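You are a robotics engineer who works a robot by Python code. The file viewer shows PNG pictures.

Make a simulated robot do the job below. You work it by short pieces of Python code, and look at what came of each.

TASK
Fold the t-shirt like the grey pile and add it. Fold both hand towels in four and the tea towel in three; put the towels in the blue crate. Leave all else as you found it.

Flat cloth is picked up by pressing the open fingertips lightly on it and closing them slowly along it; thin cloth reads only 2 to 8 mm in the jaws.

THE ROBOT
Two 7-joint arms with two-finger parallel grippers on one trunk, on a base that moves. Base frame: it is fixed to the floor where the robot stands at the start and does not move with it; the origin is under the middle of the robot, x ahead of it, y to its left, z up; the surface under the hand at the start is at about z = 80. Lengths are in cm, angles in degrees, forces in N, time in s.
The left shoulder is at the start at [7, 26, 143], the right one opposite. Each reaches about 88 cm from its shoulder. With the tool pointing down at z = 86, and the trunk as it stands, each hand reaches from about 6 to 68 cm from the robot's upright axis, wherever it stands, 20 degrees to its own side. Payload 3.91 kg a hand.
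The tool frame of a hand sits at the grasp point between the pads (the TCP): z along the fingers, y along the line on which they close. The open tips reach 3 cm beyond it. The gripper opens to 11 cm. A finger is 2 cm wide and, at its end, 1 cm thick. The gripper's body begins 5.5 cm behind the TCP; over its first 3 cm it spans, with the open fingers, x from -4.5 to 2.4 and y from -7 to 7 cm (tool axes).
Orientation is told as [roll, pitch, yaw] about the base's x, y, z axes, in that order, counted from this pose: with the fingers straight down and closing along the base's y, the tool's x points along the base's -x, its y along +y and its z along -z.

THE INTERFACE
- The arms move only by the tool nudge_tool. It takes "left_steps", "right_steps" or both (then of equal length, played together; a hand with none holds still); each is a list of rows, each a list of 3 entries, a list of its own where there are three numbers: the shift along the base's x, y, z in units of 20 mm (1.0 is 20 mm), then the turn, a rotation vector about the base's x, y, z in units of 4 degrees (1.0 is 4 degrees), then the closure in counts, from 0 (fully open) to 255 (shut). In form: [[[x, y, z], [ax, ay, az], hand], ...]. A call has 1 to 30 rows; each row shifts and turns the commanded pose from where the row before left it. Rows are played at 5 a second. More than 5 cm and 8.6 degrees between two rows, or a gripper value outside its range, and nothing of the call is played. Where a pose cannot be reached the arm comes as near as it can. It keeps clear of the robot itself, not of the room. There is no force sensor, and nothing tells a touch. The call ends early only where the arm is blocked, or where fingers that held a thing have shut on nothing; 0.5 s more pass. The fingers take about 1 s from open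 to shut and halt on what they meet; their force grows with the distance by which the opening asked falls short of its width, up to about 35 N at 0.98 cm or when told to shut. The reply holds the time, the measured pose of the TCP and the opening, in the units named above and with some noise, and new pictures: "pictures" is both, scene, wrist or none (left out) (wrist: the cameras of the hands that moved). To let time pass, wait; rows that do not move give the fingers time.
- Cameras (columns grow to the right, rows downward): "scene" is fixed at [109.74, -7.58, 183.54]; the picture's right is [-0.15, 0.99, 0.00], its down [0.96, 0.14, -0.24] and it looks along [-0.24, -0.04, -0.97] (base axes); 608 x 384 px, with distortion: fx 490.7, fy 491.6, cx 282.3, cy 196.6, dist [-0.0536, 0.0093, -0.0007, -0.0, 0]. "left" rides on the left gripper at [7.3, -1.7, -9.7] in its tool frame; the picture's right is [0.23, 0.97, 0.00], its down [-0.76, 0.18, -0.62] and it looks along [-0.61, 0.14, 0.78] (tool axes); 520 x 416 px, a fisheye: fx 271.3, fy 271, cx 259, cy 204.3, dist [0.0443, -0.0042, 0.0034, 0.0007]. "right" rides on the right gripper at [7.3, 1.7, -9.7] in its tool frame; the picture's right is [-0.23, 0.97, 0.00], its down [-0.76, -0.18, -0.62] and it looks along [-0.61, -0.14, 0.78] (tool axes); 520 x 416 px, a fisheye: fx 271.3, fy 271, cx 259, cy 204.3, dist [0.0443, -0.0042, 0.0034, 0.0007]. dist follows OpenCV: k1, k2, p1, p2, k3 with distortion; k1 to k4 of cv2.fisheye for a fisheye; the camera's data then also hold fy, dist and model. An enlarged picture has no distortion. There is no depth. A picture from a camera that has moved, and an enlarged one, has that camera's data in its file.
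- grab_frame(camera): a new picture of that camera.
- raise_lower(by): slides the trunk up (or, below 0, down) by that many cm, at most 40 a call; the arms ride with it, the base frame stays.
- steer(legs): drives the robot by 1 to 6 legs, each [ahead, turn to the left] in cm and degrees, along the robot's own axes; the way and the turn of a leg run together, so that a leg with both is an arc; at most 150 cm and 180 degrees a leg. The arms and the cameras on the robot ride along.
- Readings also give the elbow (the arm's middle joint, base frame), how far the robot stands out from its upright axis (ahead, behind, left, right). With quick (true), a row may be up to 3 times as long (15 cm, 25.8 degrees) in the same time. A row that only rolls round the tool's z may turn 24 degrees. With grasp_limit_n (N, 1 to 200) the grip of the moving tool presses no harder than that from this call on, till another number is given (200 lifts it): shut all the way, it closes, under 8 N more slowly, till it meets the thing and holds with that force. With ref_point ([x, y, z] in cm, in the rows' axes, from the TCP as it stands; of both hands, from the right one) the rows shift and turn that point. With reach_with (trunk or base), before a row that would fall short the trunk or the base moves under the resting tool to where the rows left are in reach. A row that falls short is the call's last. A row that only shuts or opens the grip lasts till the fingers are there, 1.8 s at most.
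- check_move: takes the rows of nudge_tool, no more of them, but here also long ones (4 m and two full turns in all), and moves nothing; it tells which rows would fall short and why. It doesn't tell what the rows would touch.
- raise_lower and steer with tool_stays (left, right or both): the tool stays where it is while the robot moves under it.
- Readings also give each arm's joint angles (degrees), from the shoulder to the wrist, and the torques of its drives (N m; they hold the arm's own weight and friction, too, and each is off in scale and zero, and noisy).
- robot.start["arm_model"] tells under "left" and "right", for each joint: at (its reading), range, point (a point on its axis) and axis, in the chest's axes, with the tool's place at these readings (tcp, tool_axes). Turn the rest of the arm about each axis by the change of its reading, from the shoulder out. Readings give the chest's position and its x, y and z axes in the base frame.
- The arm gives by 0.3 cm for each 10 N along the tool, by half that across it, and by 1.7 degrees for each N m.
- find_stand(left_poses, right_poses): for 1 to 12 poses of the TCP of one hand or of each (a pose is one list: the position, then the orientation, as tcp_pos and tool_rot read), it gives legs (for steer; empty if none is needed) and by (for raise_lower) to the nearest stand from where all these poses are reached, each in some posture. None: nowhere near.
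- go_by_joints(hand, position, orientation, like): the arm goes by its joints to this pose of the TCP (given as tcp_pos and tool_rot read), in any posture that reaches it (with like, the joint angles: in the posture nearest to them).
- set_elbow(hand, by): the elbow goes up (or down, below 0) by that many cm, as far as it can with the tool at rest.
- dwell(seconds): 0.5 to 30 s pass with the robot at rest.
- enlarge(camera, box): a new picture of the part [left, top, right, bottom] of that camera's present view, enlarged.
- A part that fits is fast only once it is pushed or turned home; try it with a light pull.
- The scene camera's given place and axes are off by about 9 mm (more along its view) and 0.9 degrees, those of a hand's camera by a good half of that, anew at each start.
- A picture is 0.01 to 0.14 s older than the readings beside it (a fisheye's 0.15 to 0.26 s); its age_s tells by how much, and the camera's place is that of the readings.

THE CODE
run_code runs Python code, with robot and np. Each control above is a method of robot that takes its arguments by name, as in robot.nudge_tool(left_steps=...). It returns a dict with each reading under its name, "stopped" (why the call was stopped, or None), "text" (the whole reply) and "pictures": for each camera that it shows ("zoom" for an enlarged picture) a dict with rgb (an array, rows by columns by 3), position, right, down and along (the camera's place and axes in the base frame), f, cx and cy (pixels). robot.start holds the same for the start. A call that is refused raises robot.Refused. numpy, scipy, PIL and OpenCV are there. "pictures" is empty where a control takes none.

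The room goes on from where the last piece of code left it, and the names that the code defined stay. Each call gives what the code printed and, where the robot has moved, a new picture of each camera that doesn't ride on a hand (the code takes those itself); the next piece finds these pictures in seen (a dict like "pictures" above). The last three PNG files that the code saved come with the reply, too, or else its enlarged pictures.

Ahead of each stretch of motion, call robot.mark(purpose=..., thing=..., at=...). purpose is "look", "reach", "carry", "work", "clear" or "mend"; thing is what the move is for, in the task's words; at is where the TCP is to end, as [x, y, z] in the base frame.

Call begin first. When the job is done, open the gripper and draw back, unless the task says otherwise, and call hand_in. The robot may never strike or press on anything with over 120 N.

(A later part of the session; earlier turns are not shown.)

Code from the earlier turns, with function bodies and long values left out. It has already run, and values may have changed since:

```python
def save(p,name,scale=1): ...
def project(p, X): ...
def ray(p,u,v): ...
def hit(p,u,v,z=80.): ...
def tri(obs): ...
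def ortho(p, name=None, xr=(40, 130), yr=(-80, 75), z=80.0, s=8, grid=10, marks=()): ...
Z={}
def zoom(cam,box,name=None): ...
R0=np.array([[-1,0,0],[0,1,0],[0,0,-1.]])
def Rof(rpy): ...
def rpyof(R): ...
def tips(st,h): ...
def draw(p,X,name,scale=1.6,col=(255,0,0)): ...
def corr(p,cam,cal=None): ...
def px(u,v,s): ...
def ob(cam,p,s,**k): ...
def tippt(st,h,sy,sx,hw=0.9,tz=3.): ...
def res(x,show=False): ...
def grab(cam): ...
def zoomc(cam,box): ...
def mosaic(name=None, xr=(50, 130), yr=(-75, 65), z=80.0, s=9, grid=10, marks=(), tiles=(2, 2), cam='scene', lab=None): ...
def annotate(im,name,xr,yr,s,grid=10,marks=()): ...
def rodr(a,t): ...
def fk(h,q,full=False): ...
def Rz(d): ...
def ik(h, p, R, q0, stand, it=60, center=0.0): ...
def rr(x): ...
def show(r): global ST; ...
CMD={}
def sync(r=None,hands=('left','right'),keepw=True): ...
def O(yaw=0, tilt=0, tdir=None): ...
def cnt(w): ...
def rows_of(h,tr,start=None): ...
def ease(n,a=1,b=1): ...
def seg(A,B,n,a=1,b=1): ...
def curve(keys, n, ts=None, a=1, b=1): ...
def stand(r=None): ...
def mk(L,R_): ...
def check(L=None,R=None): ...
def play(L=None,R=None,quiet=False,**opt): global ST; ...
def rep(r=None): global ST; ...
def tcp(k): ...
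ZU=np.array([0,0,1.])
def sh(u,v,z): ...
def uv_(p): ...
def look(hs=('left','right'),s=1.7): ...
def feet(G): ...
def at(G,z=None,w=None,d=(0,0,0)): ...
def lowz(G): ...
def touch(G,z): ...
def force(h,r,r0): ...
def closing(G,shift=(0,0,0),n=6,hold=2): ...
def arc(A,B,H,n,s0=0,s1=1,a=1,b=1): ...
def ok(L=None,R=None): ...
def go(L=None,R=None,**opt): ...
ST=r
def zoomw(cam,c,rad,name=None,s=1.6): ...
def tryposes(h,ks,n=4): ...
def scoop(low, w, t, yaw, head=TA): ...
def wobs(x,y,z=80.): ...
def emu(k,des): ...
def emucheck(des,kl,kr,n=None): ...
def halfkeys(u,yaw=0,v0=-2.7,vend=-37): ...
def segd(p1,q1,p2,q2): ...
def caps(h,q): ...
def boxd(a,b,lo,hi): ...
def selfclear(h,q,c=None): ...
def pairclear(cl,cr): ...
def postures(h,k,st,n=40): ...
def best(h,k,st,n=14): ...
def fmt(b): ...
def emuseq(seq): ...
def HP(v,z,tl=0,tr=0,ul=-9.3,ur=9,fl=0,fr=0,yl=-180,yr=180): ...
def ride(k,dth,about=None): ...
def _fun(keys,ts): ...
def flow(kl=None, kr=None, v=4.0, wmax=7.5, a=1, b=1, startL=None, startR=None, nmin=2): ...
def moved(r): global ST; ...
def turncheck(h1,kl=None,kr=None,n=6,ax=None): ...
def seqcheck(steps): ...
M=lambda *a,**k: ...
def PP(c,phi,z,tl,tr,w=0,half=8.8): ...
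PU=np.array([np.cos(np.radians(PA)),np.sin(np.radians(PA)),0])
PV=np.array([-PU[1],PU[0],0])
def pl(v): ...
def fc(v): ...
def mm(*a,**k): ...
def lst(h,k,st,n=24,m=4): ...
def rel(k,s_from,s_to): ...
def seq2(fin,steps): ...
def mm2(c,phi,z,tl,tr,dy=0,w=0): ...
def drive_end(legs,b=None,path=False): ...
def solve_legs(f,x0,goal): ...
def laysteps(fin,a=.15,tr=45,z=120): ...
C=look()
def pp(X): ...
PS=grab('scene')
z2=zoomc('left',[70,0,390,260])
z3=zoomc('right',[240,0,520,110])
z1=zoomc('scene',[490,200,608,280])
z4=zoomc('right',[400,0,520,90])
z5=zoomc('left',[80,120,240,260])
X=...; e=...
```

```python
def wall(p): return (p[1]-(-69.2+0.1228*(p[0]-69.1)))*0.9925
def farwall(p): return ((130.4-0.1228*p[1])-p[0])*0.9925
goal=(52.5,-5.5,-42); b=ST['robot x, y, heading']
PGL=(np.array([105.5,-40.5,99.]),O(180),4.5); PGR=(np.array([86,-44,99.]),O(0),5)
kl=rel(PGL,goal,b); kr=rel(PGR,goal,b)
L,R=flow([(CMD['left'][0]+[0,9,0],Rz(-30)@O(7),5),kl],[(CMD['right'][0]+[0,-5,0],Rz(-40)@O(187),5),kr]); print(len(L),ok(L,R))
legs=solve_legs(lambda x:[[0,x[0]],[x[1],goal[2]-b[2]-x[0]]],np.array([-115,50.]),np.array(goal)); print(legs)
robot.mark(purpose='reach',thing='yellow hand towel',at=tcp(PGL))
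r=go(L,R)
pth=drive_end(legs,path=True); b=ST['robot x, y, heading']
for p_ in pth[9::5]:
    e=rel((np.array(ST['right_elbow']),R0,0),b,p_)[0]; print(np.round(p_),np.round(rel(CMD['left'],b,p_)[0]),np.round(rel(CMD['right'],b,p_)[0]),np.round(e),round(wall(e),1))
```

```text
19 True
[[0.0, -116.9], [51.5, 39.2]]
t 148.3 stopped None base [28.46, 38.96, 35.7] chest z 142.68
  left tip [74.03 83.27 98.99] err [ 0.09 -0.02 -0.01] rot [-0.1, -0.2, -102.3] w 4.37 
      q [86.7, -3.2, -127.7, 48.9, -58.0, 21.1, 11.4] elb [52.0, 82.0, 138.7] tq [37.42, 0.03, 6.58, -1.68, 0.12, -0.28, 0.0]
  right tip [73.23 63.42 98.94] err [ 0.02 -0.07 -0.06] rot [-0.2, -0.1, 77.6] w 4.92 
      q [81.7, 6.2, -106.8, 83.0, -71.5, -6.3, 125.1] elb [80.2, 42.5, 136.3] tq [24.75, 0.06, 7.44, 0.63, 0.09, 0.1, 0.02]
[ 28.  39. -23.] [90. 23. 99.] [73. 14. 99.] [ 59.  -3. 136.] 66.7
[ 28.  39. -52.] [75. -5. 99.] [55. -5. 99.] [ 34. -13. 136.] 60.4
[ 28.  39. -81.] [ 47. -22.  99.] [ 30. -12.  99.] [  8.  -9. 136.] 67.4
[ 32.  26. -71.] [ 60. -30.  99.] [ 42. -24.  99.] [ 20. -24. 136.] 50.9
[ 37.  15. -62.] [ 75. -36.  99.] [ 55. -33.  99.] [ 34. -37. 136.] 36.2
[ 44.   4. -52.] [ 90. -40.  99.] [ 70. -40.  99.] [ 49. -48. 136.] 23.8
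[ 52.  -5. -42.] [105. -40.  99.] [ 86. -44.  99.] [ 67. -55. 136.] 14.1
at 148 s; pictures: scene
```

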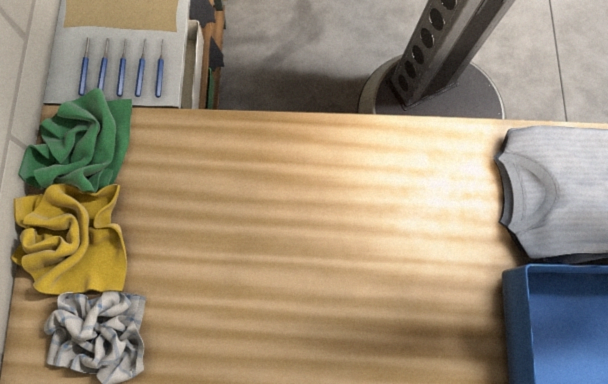

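```python
r=moved(robot.steer(legs=legs))
CA=look(s=1.2)
r=moved(robot.raise_lower(by=-7))
C=look(s=2)
```

```text
t 156.9 stopped None base [53.27, -6.88, -41.4] chest z 142.68
  left tip [107.19 -41.13  98.91] err [0. 0. 0.] rot [0.0, 0.0, -179.1] w 4.37 
      q [86.7, -3.2, -127.6, 49.1, -58.0, 20.7, 11.5] elb [100.9, -19.9, 138.6] tq [37.21, -0.43, 6.3, -2.04, 0.02, -0.09, -0.06]
  right tip [ 87.64 -44.82  98.9 ] err [0. 0. 0.] rot [0.0, 0.0, 0.7] w 4.92 
      q [81.7, 6.2, -106.7, 82.8, -71.5, -6.1, 124.8] elb [68.8, -56.4, 136.3] tq [25.37, 0.38, 7.33, 1.61, 0.09, 0.15, 0.11]
t 158.4 stopped None base [53.26, -6.88, -41.4] chest z 135.79
  left tip [107.09 -41.1   92.04] err [0. 0. 0.] rot [0.0, 0.0, -179.1] w 4.37 
      q [86.6, -3.2, -127.5, 48.8, -58.1, 20.7, 11.4] elb [100.9, -19.9, 131.7] tq [36.28, -0.67, 5.66, -2.24, 0.12, -0.22, -0.06]
  right tip [ 87.55 -44.81  92.03] err [0. 0. 0.] rot [0.0, 0.0, 0.7] w 4.92 
      q [81.5, 6.2, -106.5, 82.6, -71.7, -6.2, 124.6] elb [68.7, -56.4, 129.3] tq [24.78, -1.11, 7.62, 0.77, 0.2, 0.02, -0.04]
at 158 s; pictures: scene, l.png, r.png
```

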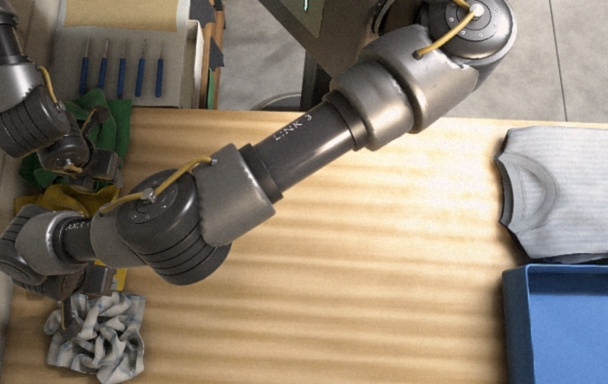

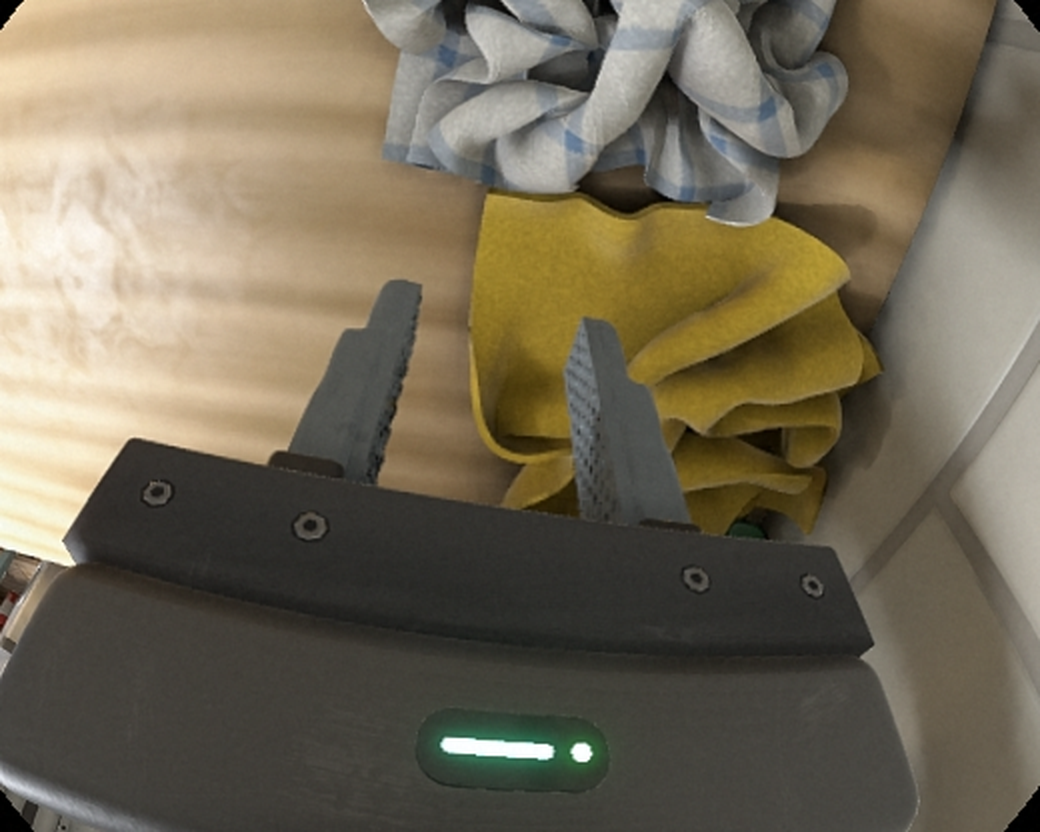

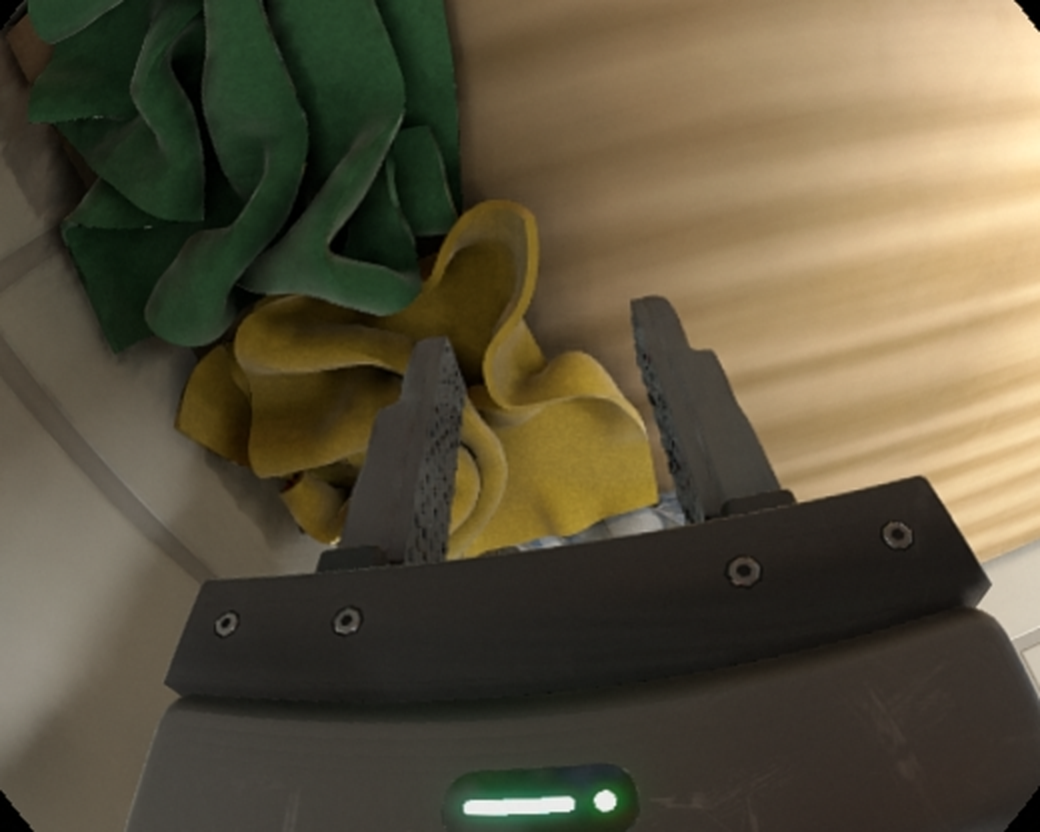

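```python
zY=corr(Z['y'],'scene')
z2=zoomc('right',[190,80,340,230]); save(z2,'z2.png',1.8)
z3=zoomc('left',[180,50,400,270]); save(z3,'z3.png',1.8)
print('Y2',tri([(zY,*px(822,634,1.8)),(C['left'],*px(486,193,2)),(C['right'],*px(658,502,2))]))
print('Y1',tri([(zY,*px(812,31,1.8)),(C['right'],*px(531,211,2))]))
print('Y3',tri([(zY,*px(191,108,1.8)),(C['right'],*px(176,428,2))]))
print('Y4',tri([(zY,*px(168,454,1.8)),(C['left'],*px(883,371,2))]))
save(CA['right'],'z1.png',2)
```

```text
Y2 (array([107.78571916, -40.31577376,  80.87715925]), [np.float64(0.037066662080696464), np.float64(0.1577778853587832), np.float64(0.14470705088974886)])
Y1 (array([ 86.20942071, -44.79624541,  83.96396813]), [np.float64(0.03966661130354991), np.float64(0.03966661130353959)])
Y3 (array([ 92.72192933, -66.53716309,  84.29985849]), [np.float64(0.07689175342208818), np.float64(0.07689175342205111)])
Y4 (array([104.91757613, -65.14961359,  81.58692648]), [np.float64(0.1965946161447921), np.float64(0.19659461614476909)])
at 158 s; pictures: z2.png, z3.png, z1.png
```

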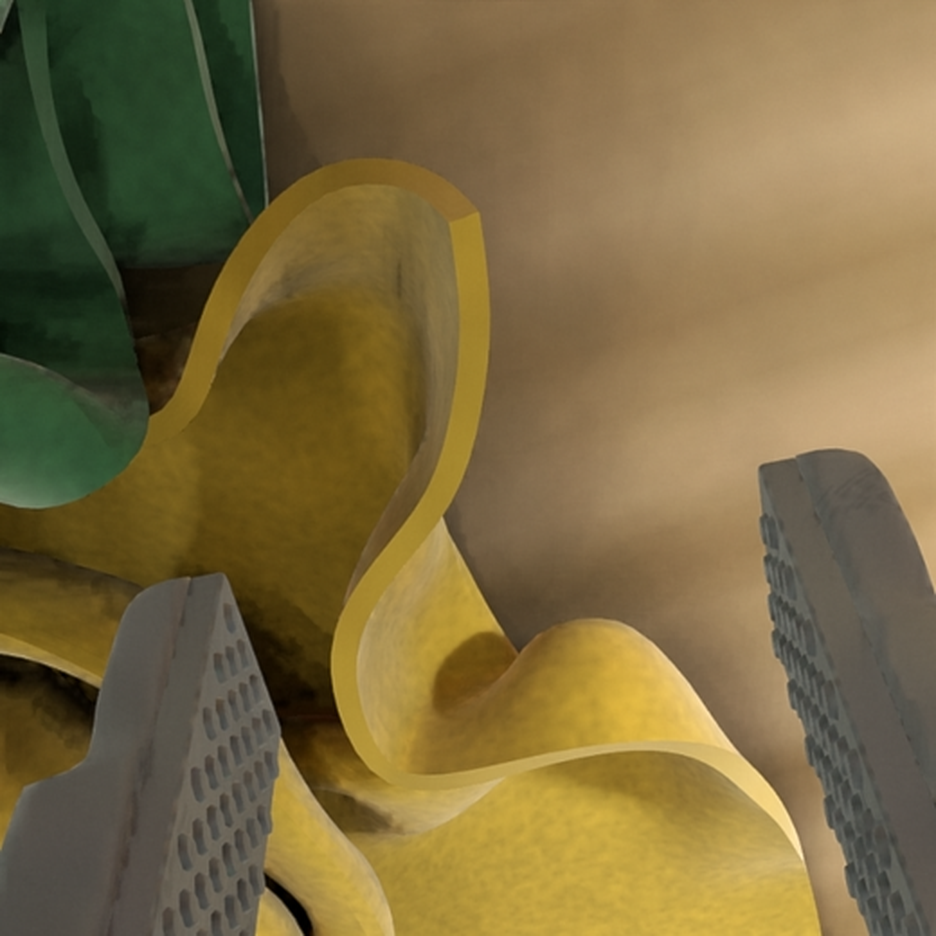

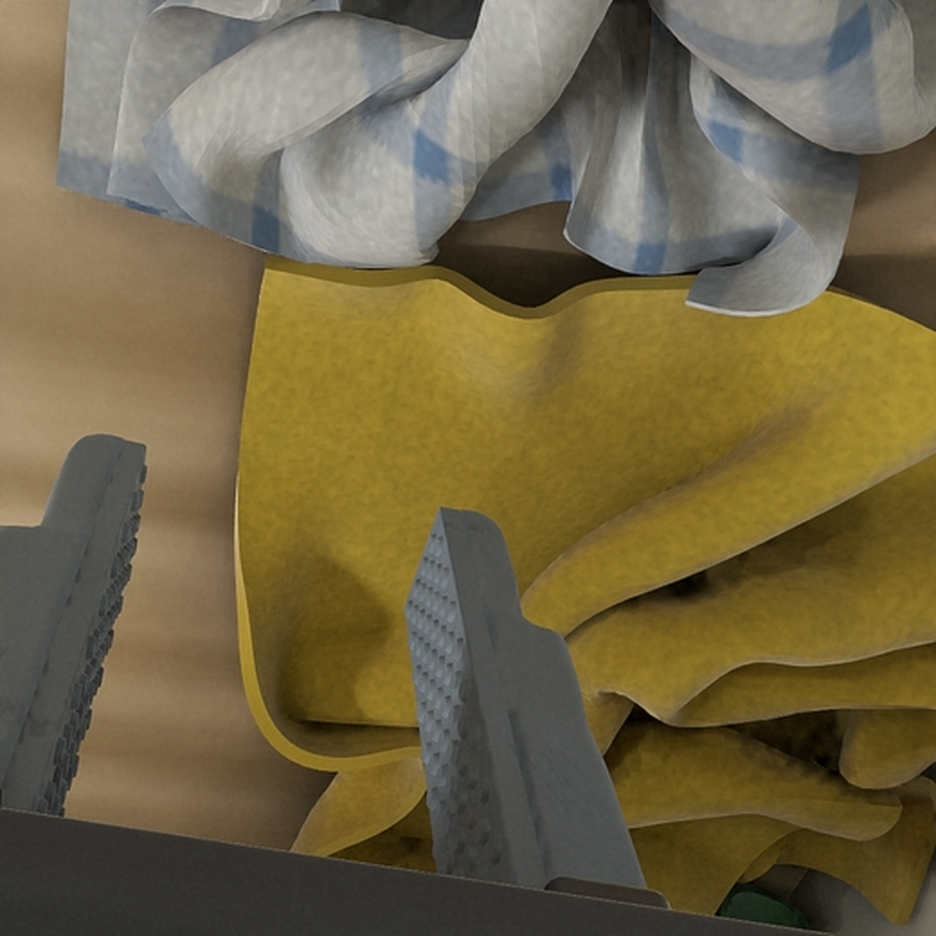

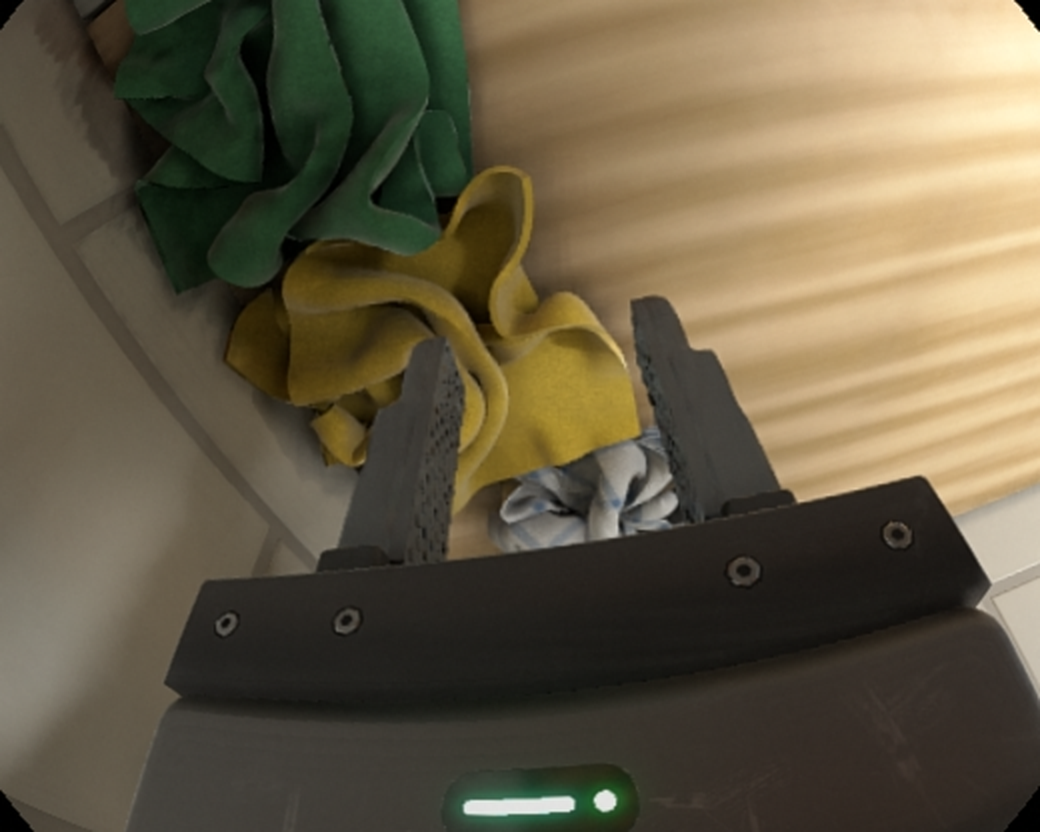

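```python
rep(ST)
for a,b in [((800,90),(488,370)),((765,143),(432,520)),((668,225),(333,680)),((690,70),(215,335))]:
    X,e=tri([(zY,*px(*a,1.8)),(z2,*px(*b,1.8))]); print(np.round(X,1),np.round(e,2))
GR=(np.array([87.9,-45.0,81.5]),O(-5),3.2)
WP=4.4; GL=(np.array([106.1,-39.9-WP/2,80.0]),O(180,4,-90),WP)
L,R=flow([at(GL,84.5),GL],[at(GR,86.5),GR],v=2.4)
robot.mark(purpose='reach',thing='yellow hand towel',at=tcp(GL))
r=go(L+[GL],R+[GR])
print('wall',wall(ST['right_elbow']))
C=look()
```

```text
t 158.4 stopped None base [53.26, -6.88, -41.4] chest z 135.79
  left tip [107.09 -41.1   92.04] err [0. 0. 0.] rot [0.0, 0.0, -179.1] w 4.37 
      q [86.6, -3.2, -127.5, 48.8, -58.1, 20.7, 11.4] elb [100.9, -19.9, 131.7] tq [36.28, -0.67, 5.66, -2.24, 0.12, -0.22, -0.06]
  right tip [ 87.55 -44.81  92.03] err [0. 0. 0.] rot [0.0, 0.0, 0.7] w 4.92 
      q [81.5, 6.2, -106.5, 82.6, -71.7, -6.2, 124.6] elb [68.7, -56.4, 129.3] tq [24.78, -1.11, 7.62, 0.77, 0.2, 0.02, -0.04]
[ 88.6 -44.8  84. ] [0.12 0.12]
[ 90.8 -45.9  83.8] [0.32 0.32]
[ 94.1 -48.7  82.9] [0.06 0.06]
[ 88.  -49.2  82.5] [0.33 0.33]
t 160.3 stopped None base [53.25, -6.87, -41.4] chest z 135.81
  left tip [106.14 -42.12  80.23] err [ 0.04 -0.02  0.23] rot [3.8, 0.1, -179.8] w 4.37 
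      q [69.0, -12.3, -139.2, 21.4, -45.4, 28.5, 7.3] elb [94.1, -21.2, 120.5] tq [30.79, -3.38, 2.34, -2.05, 0.42, -0.43, -0.03]
  right tip [ 87.81 -44.96  81.45] err [-0.09  0.04 -0.05] rot [0.0, 0.1, -5.0] w 3.22 
      q [70.3, 2.2, -110.4, 65.3, -63.0, -9.3, 118.1] elb [68.9, -53.1, 122.0] tq [24.68, -1.16, 6.66, 1.99, 0.28, -0.06, 0.0]
wall 16.003625799999995
at 160 s; pictures: scene, l.png, r.png
```

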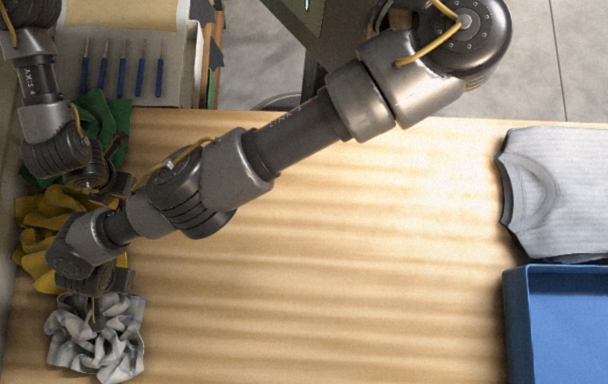

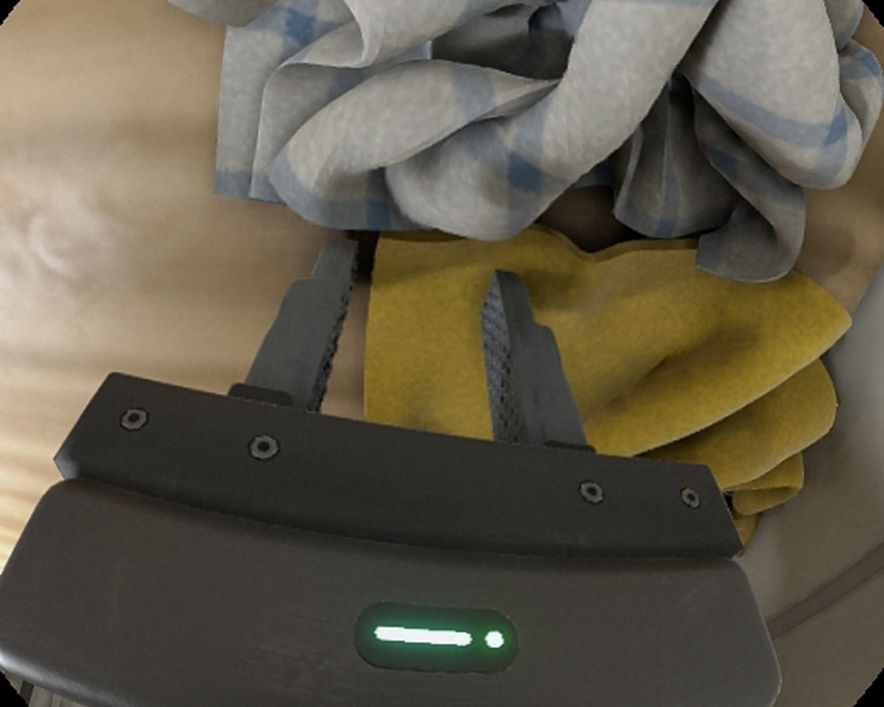

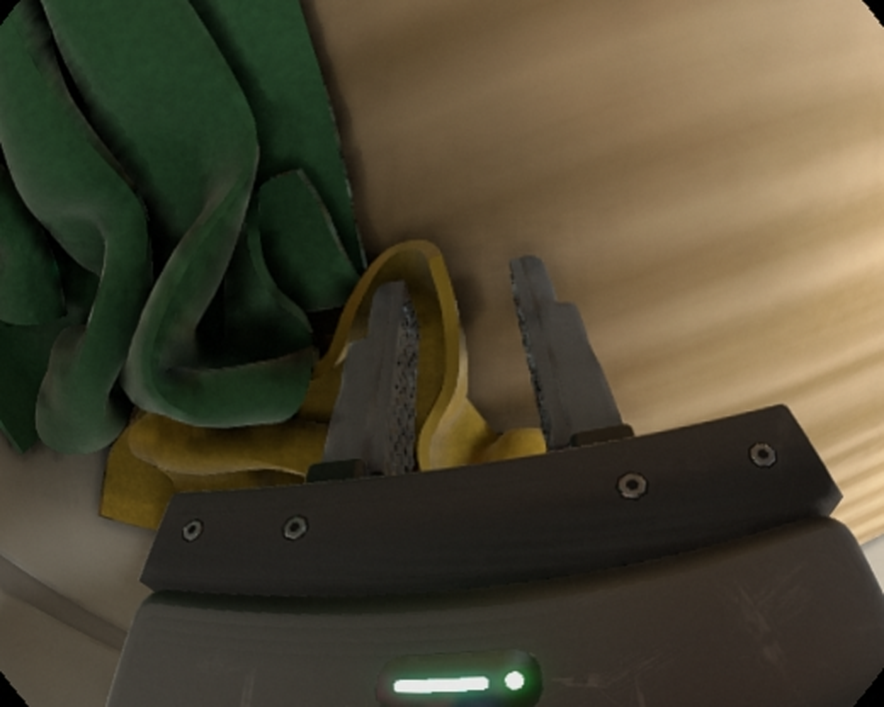

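```python
r=go(closing(GL,[0,-0.8,0],6,2),closing(GR,[0,-0.2,0],6,2))
C=look()
```

```text
t 162.7 stopped None base [53.24, -6.86, -41.4] chest z 135.8
  left tip [106.09 -42.89  80.3 ] err [-0.01  0.01  0.3 ] rot [4.3, 0.0, 180.0] w 0.62 
      q [67.6, -14.5, -145.5, 16.8, -42.1, 34.3, 10.7] elb [92.7, -21.6, 119.7] tq [29.26, -3.44, 1.55, -2.26, 0.41, -0.43, -0.04]
  right tip [ 87.87 -45.14  81.42] err [-0.03  0.06 -0.08] rot [0.0, 0.0, -5.0] w 0.29 
      q [70.3, 2.2, -110.4, 64.9, -62.8, -9.3, 117.7] elb [68.9, -53.1, 122.0] tq [24.64, -1.86, 5.73, 1.93, 0.29, 0.11, 0.02]
at 163 s; pictures: scene, l.png, r.png
```

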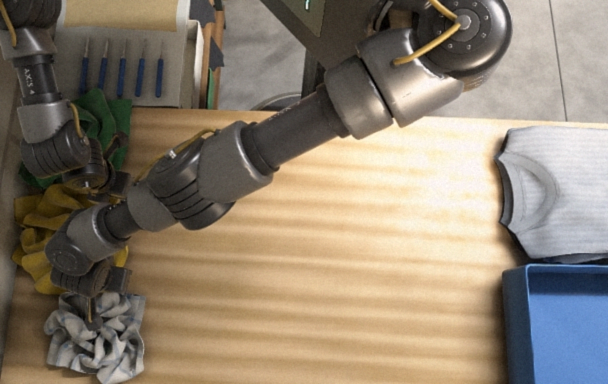

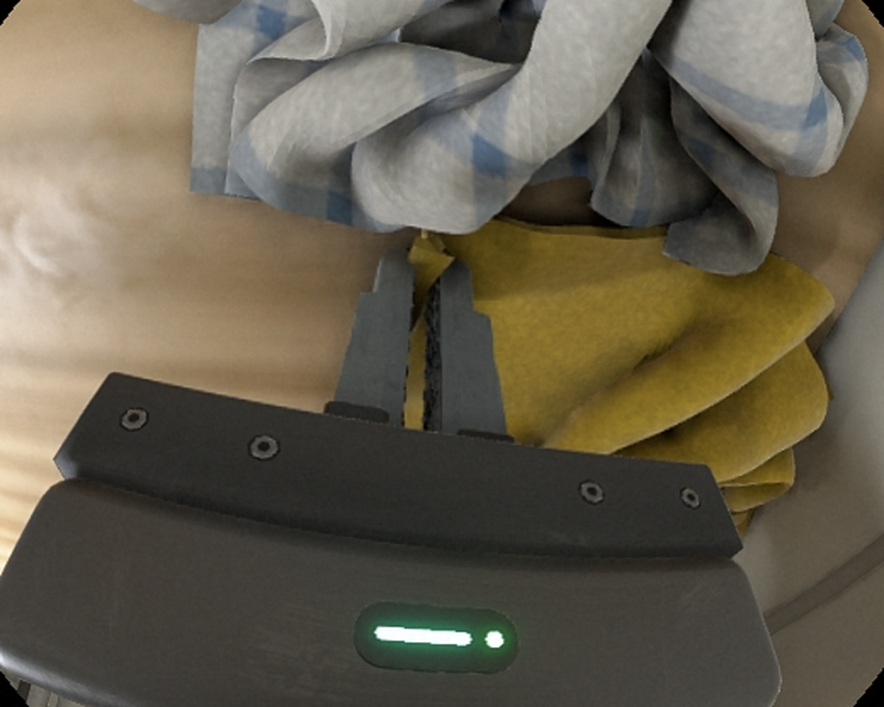

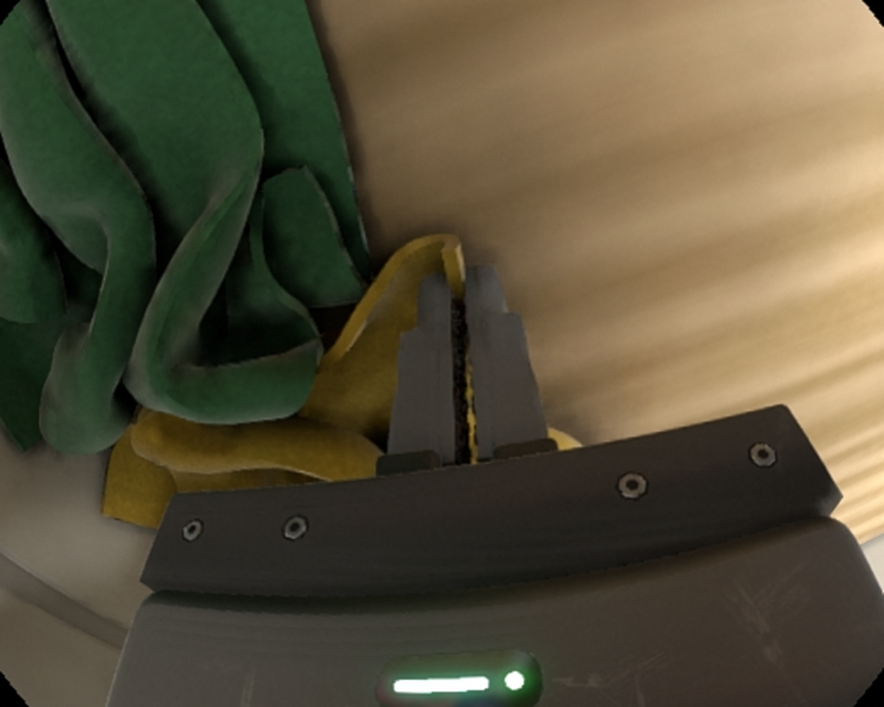

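```python
def TP(c,al,z,sep,tl=0,tr=None,w=0,dz=0,yl=180,yr=0):
    tr=tl if tr is None else tr; e=np.array([np.cos(np.radians(al)),np.sin(np.radians(al)),0]); c=np.array([c[0],c[1],z],float)
    return (c+e*sep/2-ZU*dz/2,O(al+yl,tl,al-90),w),(c-e*sep/2+ZU*dz/2,O(al+yr,tr,al-90),w)
def rb(f,l,b=None):
    b=b or ST['robot x, y, heading']; return np.array([b[0],b[1],0])+Rz(b[2])@np.array([f,l,0.])
ks=[TP([96.3,-41.5],8,85,18.8,4,0,dz=1),TP([97.5,-36],22,94,21.5,10,10,dz=1.3),TP(rb(52,11),46,106,24.5,25,25,dz=1.5)]
L,R=flow([k[0] for k in ks],[k[1] for k in ks],v=2.8)
robot.mark(purpose='carry',thing='yellow hand towel',at=tcp(L[-1]))
r=go(L,R); print('wall',wall(ST['right_elbow']))
r=moved(robot.steer(legs=[[0,46]]))
C=look(); _=mosaic('m.png',xr=(58,130),yr=(-75,35),s=10,grid=10)
```

```text
t 166.5 stopped None base [53.24, -6.86, -41.4] chest z 135.79
  left tip [108.01 -24.16 105.16] err [-0.02  0.02 -0.09] rot [24.9, 0.1, -134.0] w 0.53 
      q [98.7, 35.8, -110.4, 123.1, -70.1, -27.0, 82.1] elb [112.9, 1.9, 139.6] tq [27.66, -1.27, 10.64, 0.25, 0.1, -0.52, -0.03]
  right tip [ 91.02 -41.82 106.69] err [ 0.01 -0.01 -0.06] rot [-24.8, 0.2, 46.0] w 0.26 
      q [107.8, -4.5, -117.0, 108.0, -67.9, -14.1, 113.8] elb [72.3, -50.4, 145.9] tq [22.83, 2.69, 6.68, -0.61, -0.43, -0.29, 0.01]
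wall 18.2689872
t 169.5 stopped None base [53.11, -6.51, 4.9] chest z 135.79
  left tip [103.77  20.75 105.12] err [0. 0. 0.] rot [24.9, 0.1, -87.8] w 0.48 
      q [98.6, 35.8, -110.4, 123.1, -70.1, -27.1, 82.1] elb [88.4, 42.3, 139.6] tq [27.89, -0.56, 10.5, 0.51, 0.22, -0.59, -0.02]
  right tip [104.78  -3.78 106.64] err [0. 0. 0.] rot [-24.9, 0.2, 92.3] w 0.26 
      q [107.7, -4.5, -117.0, 108.2, -68.0, -14.3, 113.9] elb [98.1, -23.3, 145.9] tq [22.66, 2.37, 6.56, -1.36, -0.33, -0.3, -0.02]
at 171 s; pictures: scene, l.png, r.png, m.png
```

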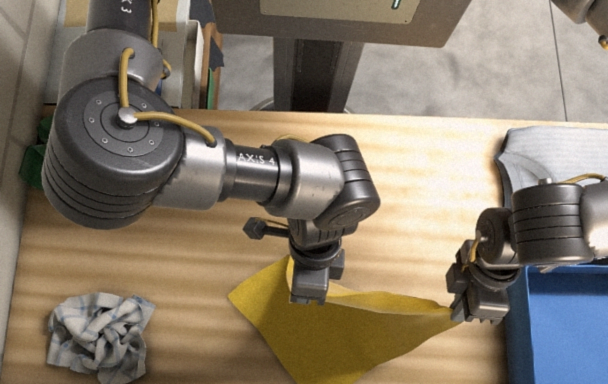

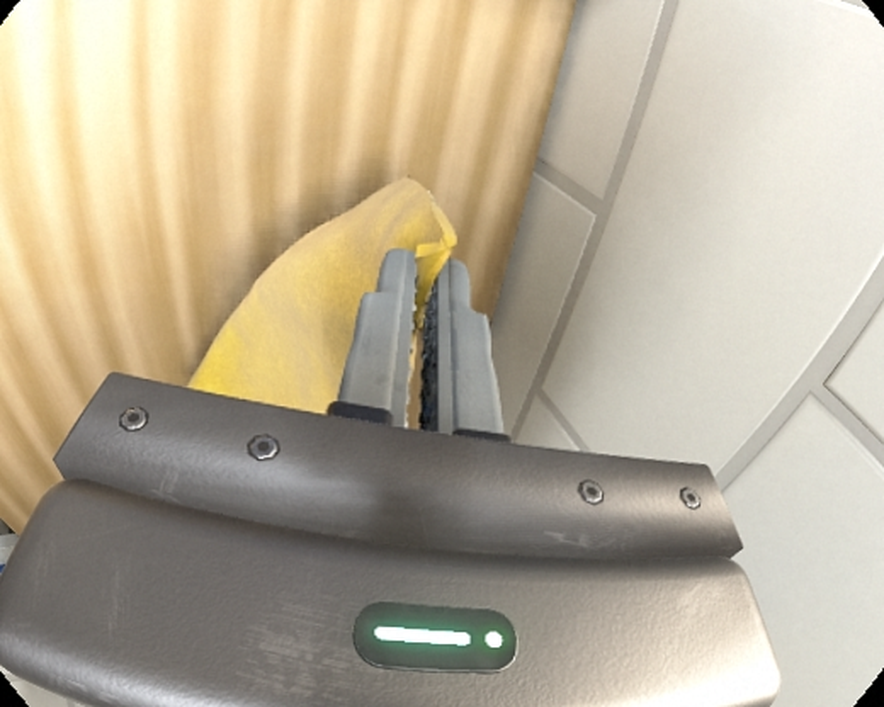

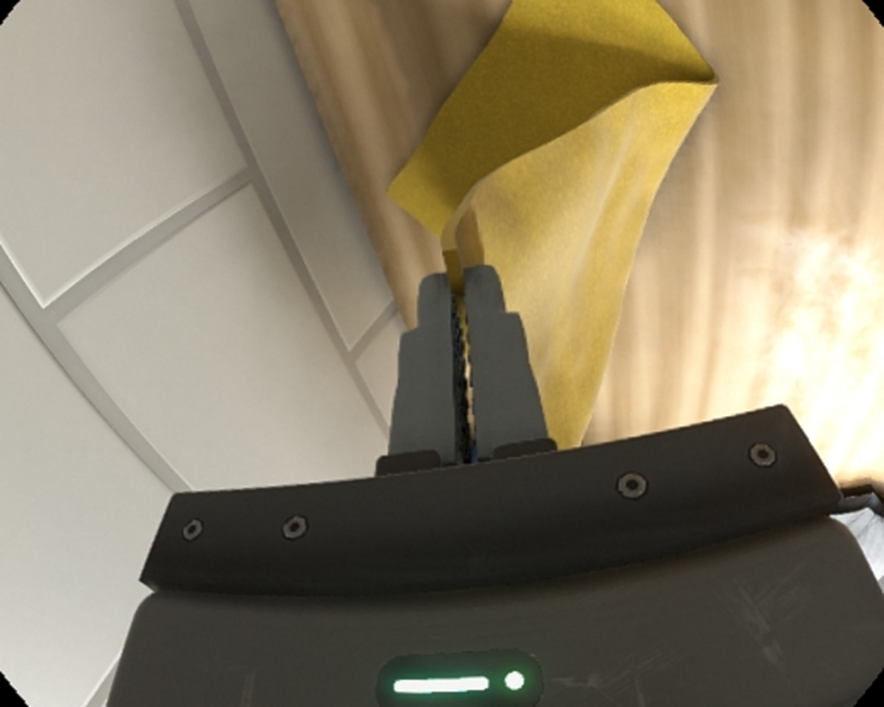

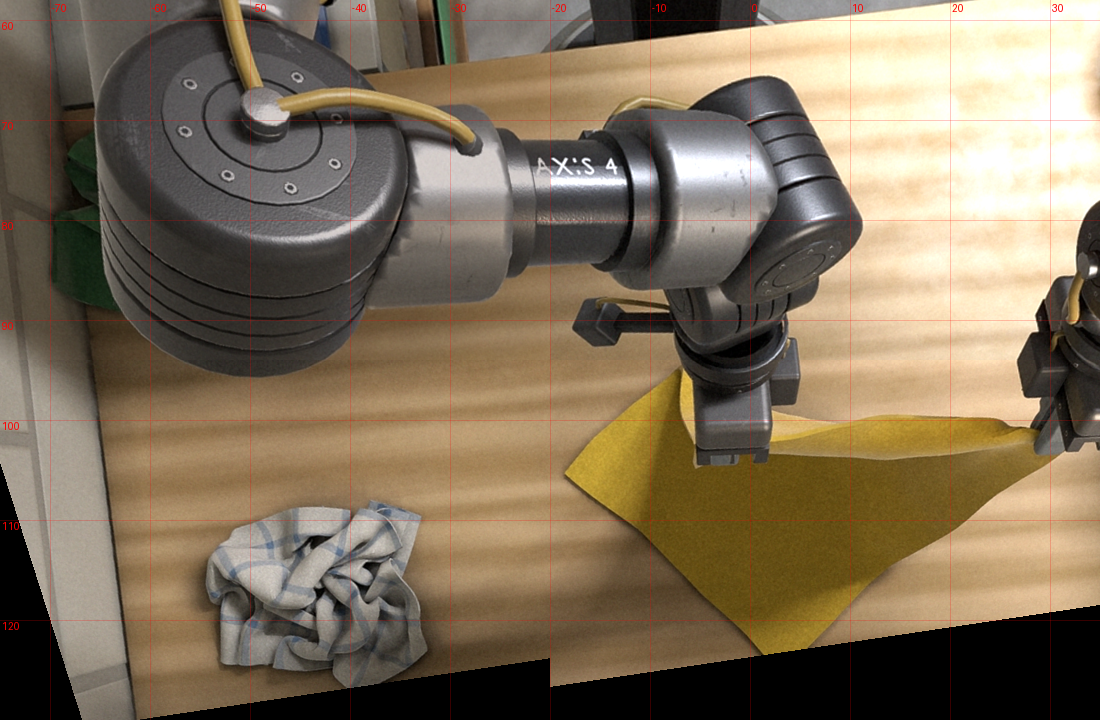

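```python
AL=95.0
F=np.array([np.cos(np.radians(AL-90)),np.sin(np.radians(AL-90)),0]); E=np.array([-F[1],F[0],0]); B0=rb(0,10)
def tw(f,l=0): return B0+F*f+E*l
r=moved(robot.raise_lower(by=7))
ks=[TP(tw(56),AL,120,25.2,45,dz=1.2),TP(tw(61),AL,130,25.6,62,dz=1.2)]
L,R=flow([k[0] for k in ks],[k[1] for k in ks],v=2.8)
robot.mark(purpose='carry',thing='yellow hand towel',at=tcp(L[-1]))
r=go(L,R)
C=look(); z1=zoomc('scene',[250,230,560,384]); save(z1,'z1.png',1.8)
```

```text
t 172.1 stopped None base [53.11, -6.51, 4.9] chest z 142.82
  left tip [103.81  20.72 112.03] err [0. 0. 0.] rot [24.9, 0.1, -87.8] w 0.48 
      q [98.5, 35.9, -110.4, 123.1, -70.0, -27.2, 81.9] elb [88.4, 42.3, 146.5] tq [29.01, -0.36, 10.94, 0.33, 0.04, -0.52, 0.02]
  right tip [104.79  -3.8  113.55] err [0. 0. 0.] rot [-24.8, 0.2, 92.3] w 0.26 
      q [107.6, -4.5, -116.9, 108.1, -68.1, -14.4, 114.0] elb [98.1, -23.2, 152.8] tq [23.19, 3.08, 6.59, 0.72, -0.44, -0.13, -0.01]
t 174.3 stopped None base [53.11, -6.51, 4.9] chest z 142.8
  left tip [111.88  21.44 129.48] err [-0.03 -0.09  0.08] rot [62.0, 0.2, -85.0] w 0.43 
      q [119.0, 30.0, -122.0, 131.2, -71.0, -53.1, 100.3] elb [87.1, 39.0, 157.9] tq [28.26, -0.96, 8.61, -1.5, -0.64, -0.95, -0.04]
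  right tip [114.2   -3.95 130.65] err [0.07 0.03 0.05] rot [-61.9, -0.1, 95.4] w 0.26 
      q [125.2, -8.8, -123.1, 114.0, -74.5, -35.8, 125.5] elb [92.9, -21.0, 162.7] tq [20.79, 6.67, 3.21, -2.01, -1.49, -0.42, 0.01]
at 175 s; pictures: scene, l.png, r.png, z1.png
```

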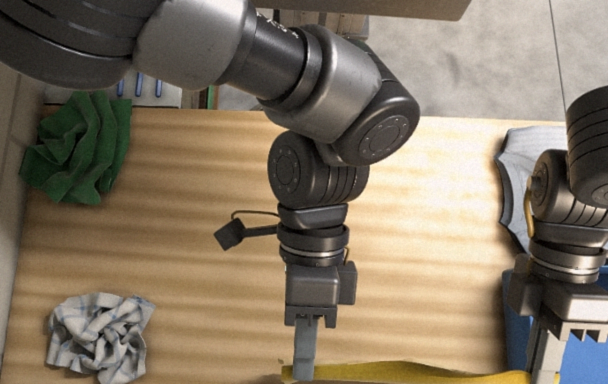

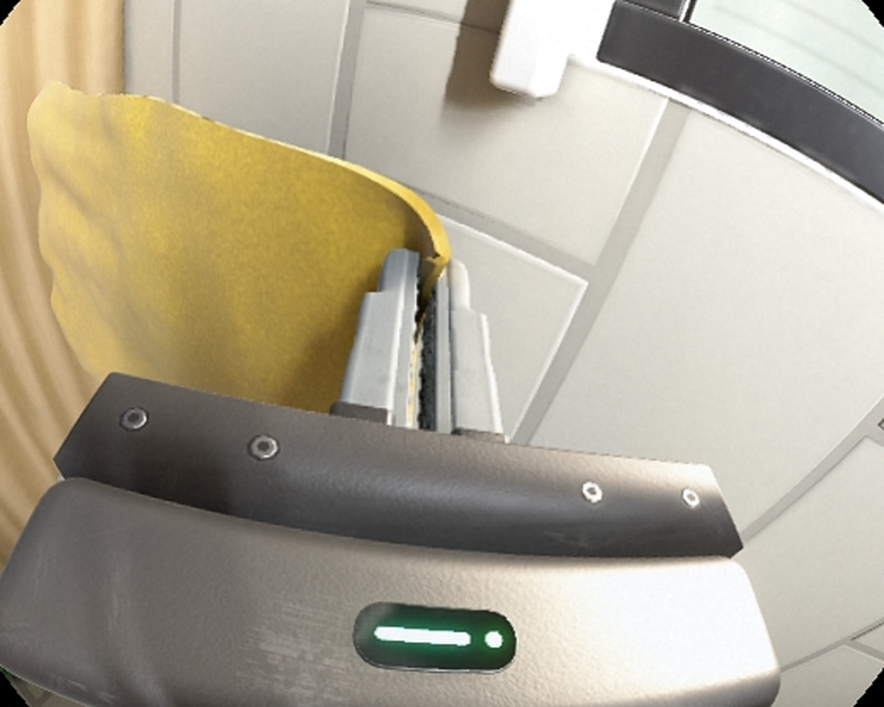

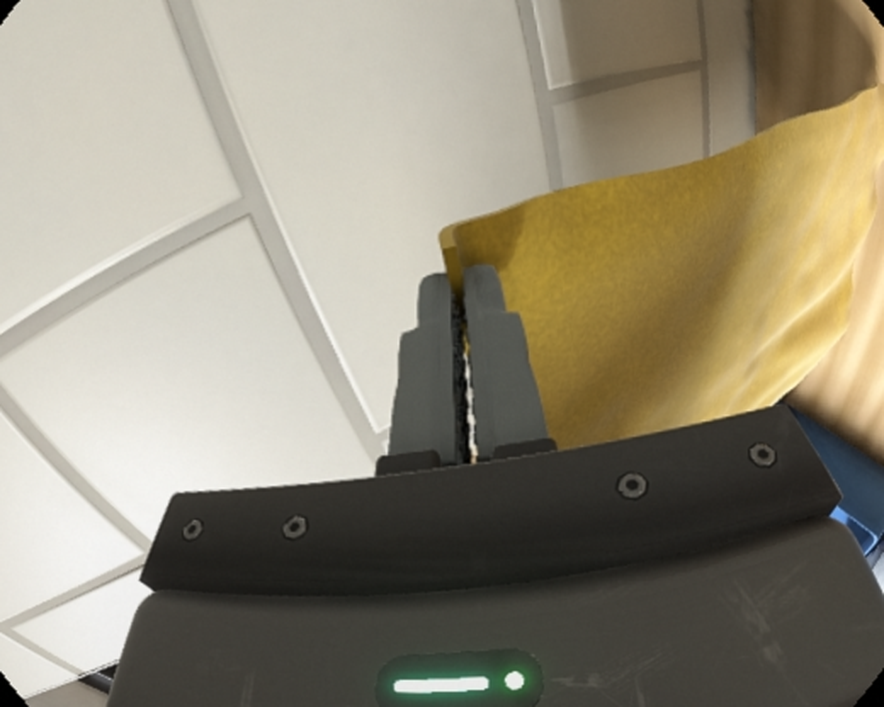

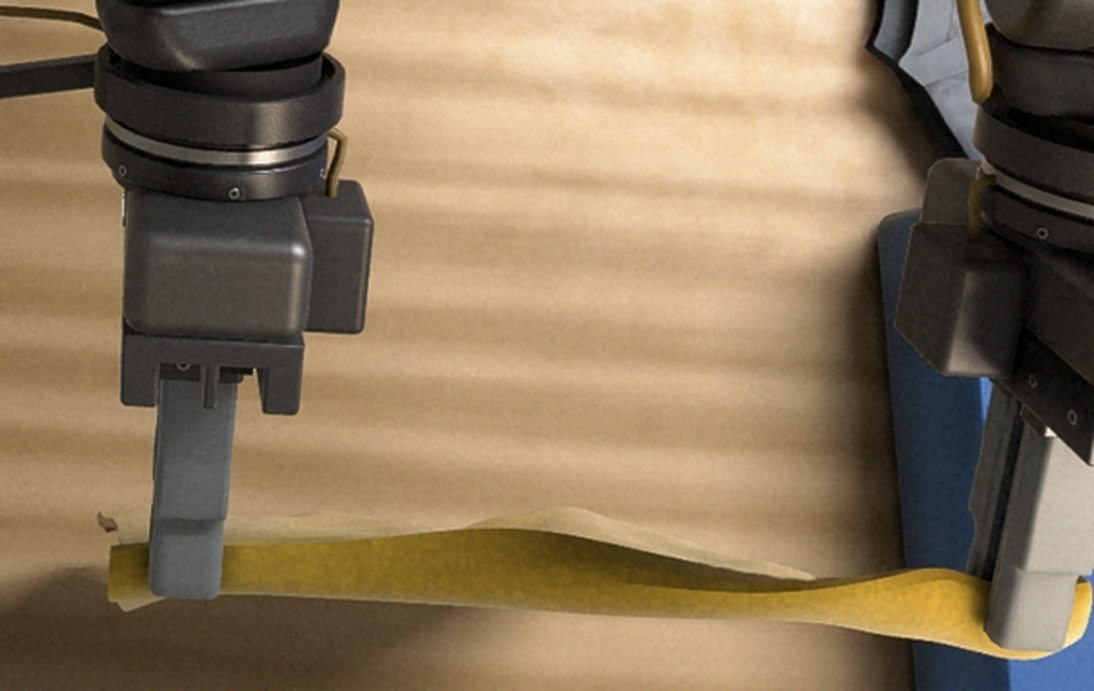

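```python
def T_(f,z,t,sep=25.3,l=0,dz=1.0,w=0): return TP(tw(f,l),AL,z,sep,t,dz=dz,w=w)
ks=[T_(56,126,52),T_(46,115.5,28),T_(35,103,0),T_(37,99.5,0),T_(45,92,0),T_(52.5,85.5,0,dz=0.3)]
L,R=flow([k[0] for k in ks],[k[1] for k in ks],v=3.0); print(len(L))
robot.mark(purpose='work',thing='yellow hand towel',at=tcp(L[-1]))
r=go(L,R)
C=look(); _=mosaic('m.png',xr=(75,125),yr=(-20,35),s=18,grid=5)
```

```text
22
t 180.3 stopped None base [53.11, -6.51, 4.9] chest z 142.79
  left tip [103.45  20.55  85.46] err [-0.   -0.08  0.11] rot [0.2, 0.0, -85.1] w 0.41 
      q [72.8, 20.5, -121.9, 72.8, -49.3, -5.3, 55.1] elb [91.3, 33.4, 130.5] tq [31.79, 1.08, 7.88, 0.02, -0.28, -0.16, -0.05]
  right tip [105.67  -4.63  85.71] err [ 0.01 -0.06  0.06] rot [-0.4, 0.1, 95.1] w 0.26 
      q [72.1, -8.5, -127.4, 54.4, -51.7, 3.5, 70.1] elb [96.4, -21.1, 129.6] tq [25.3, -0.98, 5.25, -0.2, -0.14, -0.02, -0.03]
at 180 s; pictures: scene, l.png, r.png, m.png
```

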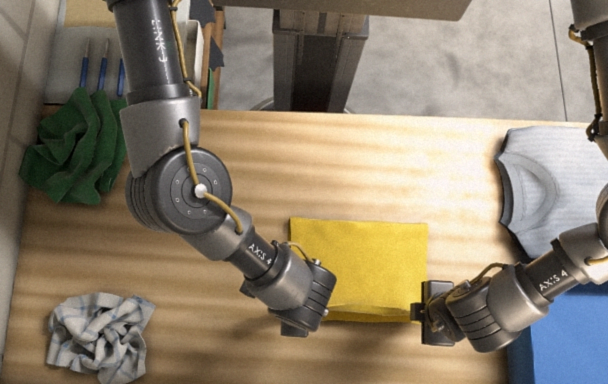

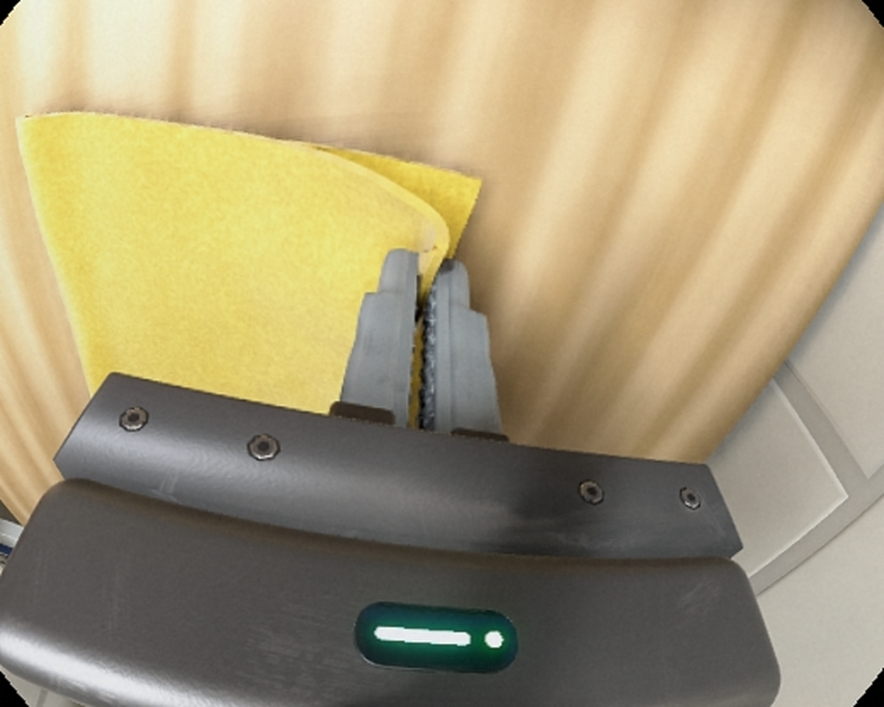

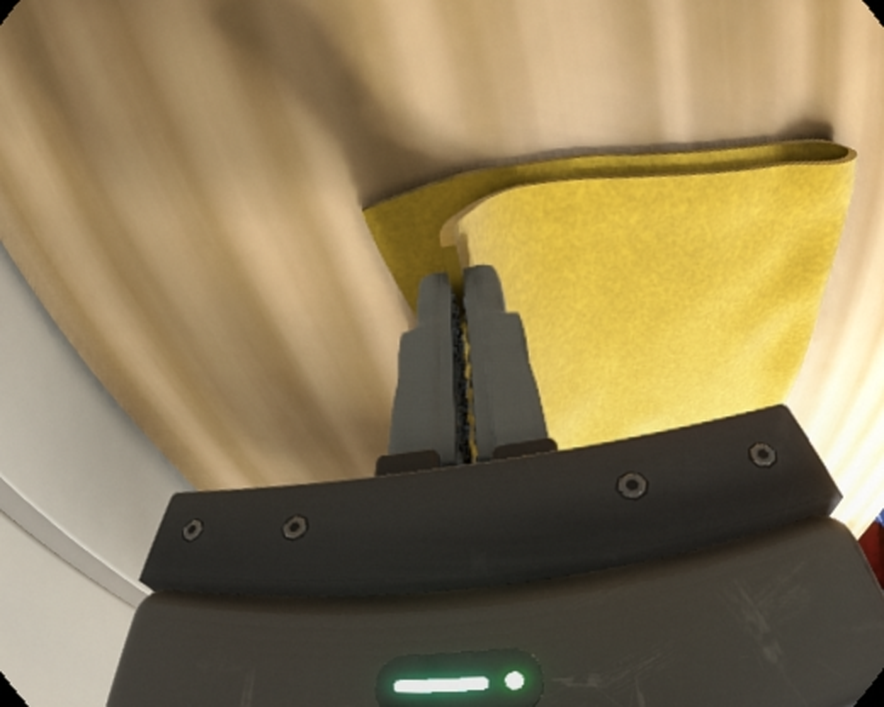

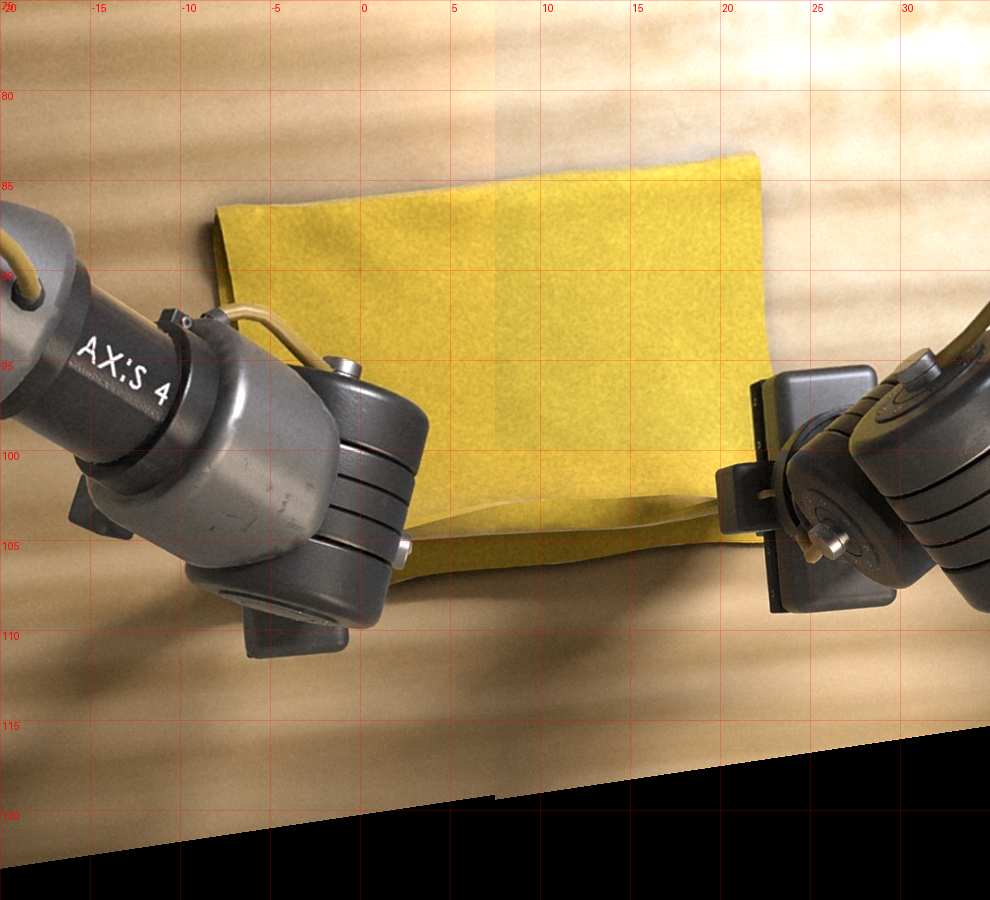

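```python
def fl(X): d=np.array([X[0],X[1],0])-B0; return np.round([d@F,d@E,X[2]],1)
for h,n,uv,z in [('left','free L',(481,181),80.4),('right','free R',(363,210),80.4),('left','fold L',(17,118),81.1),('right','fold R',(857,153),81.1)]:
    print(n,fl(hit(C[h],*px(*uv,1.7),z)))
z2=zoomc('left',[180,60,320,200]); save(z2,'z2.png',1.5)
z3=zoomc('right',[190,70,330,210]); save(z3,'z3.png',1.5)
```

```text
free L [54.3 14.8 80.4]
free R [ 56.2 -14.5  80.4]
fold L [33.  15.3 81.1]
fold R [ 33.5 -14.2  81.1]
at 180 s; pictures: z2.png, z3.png
```

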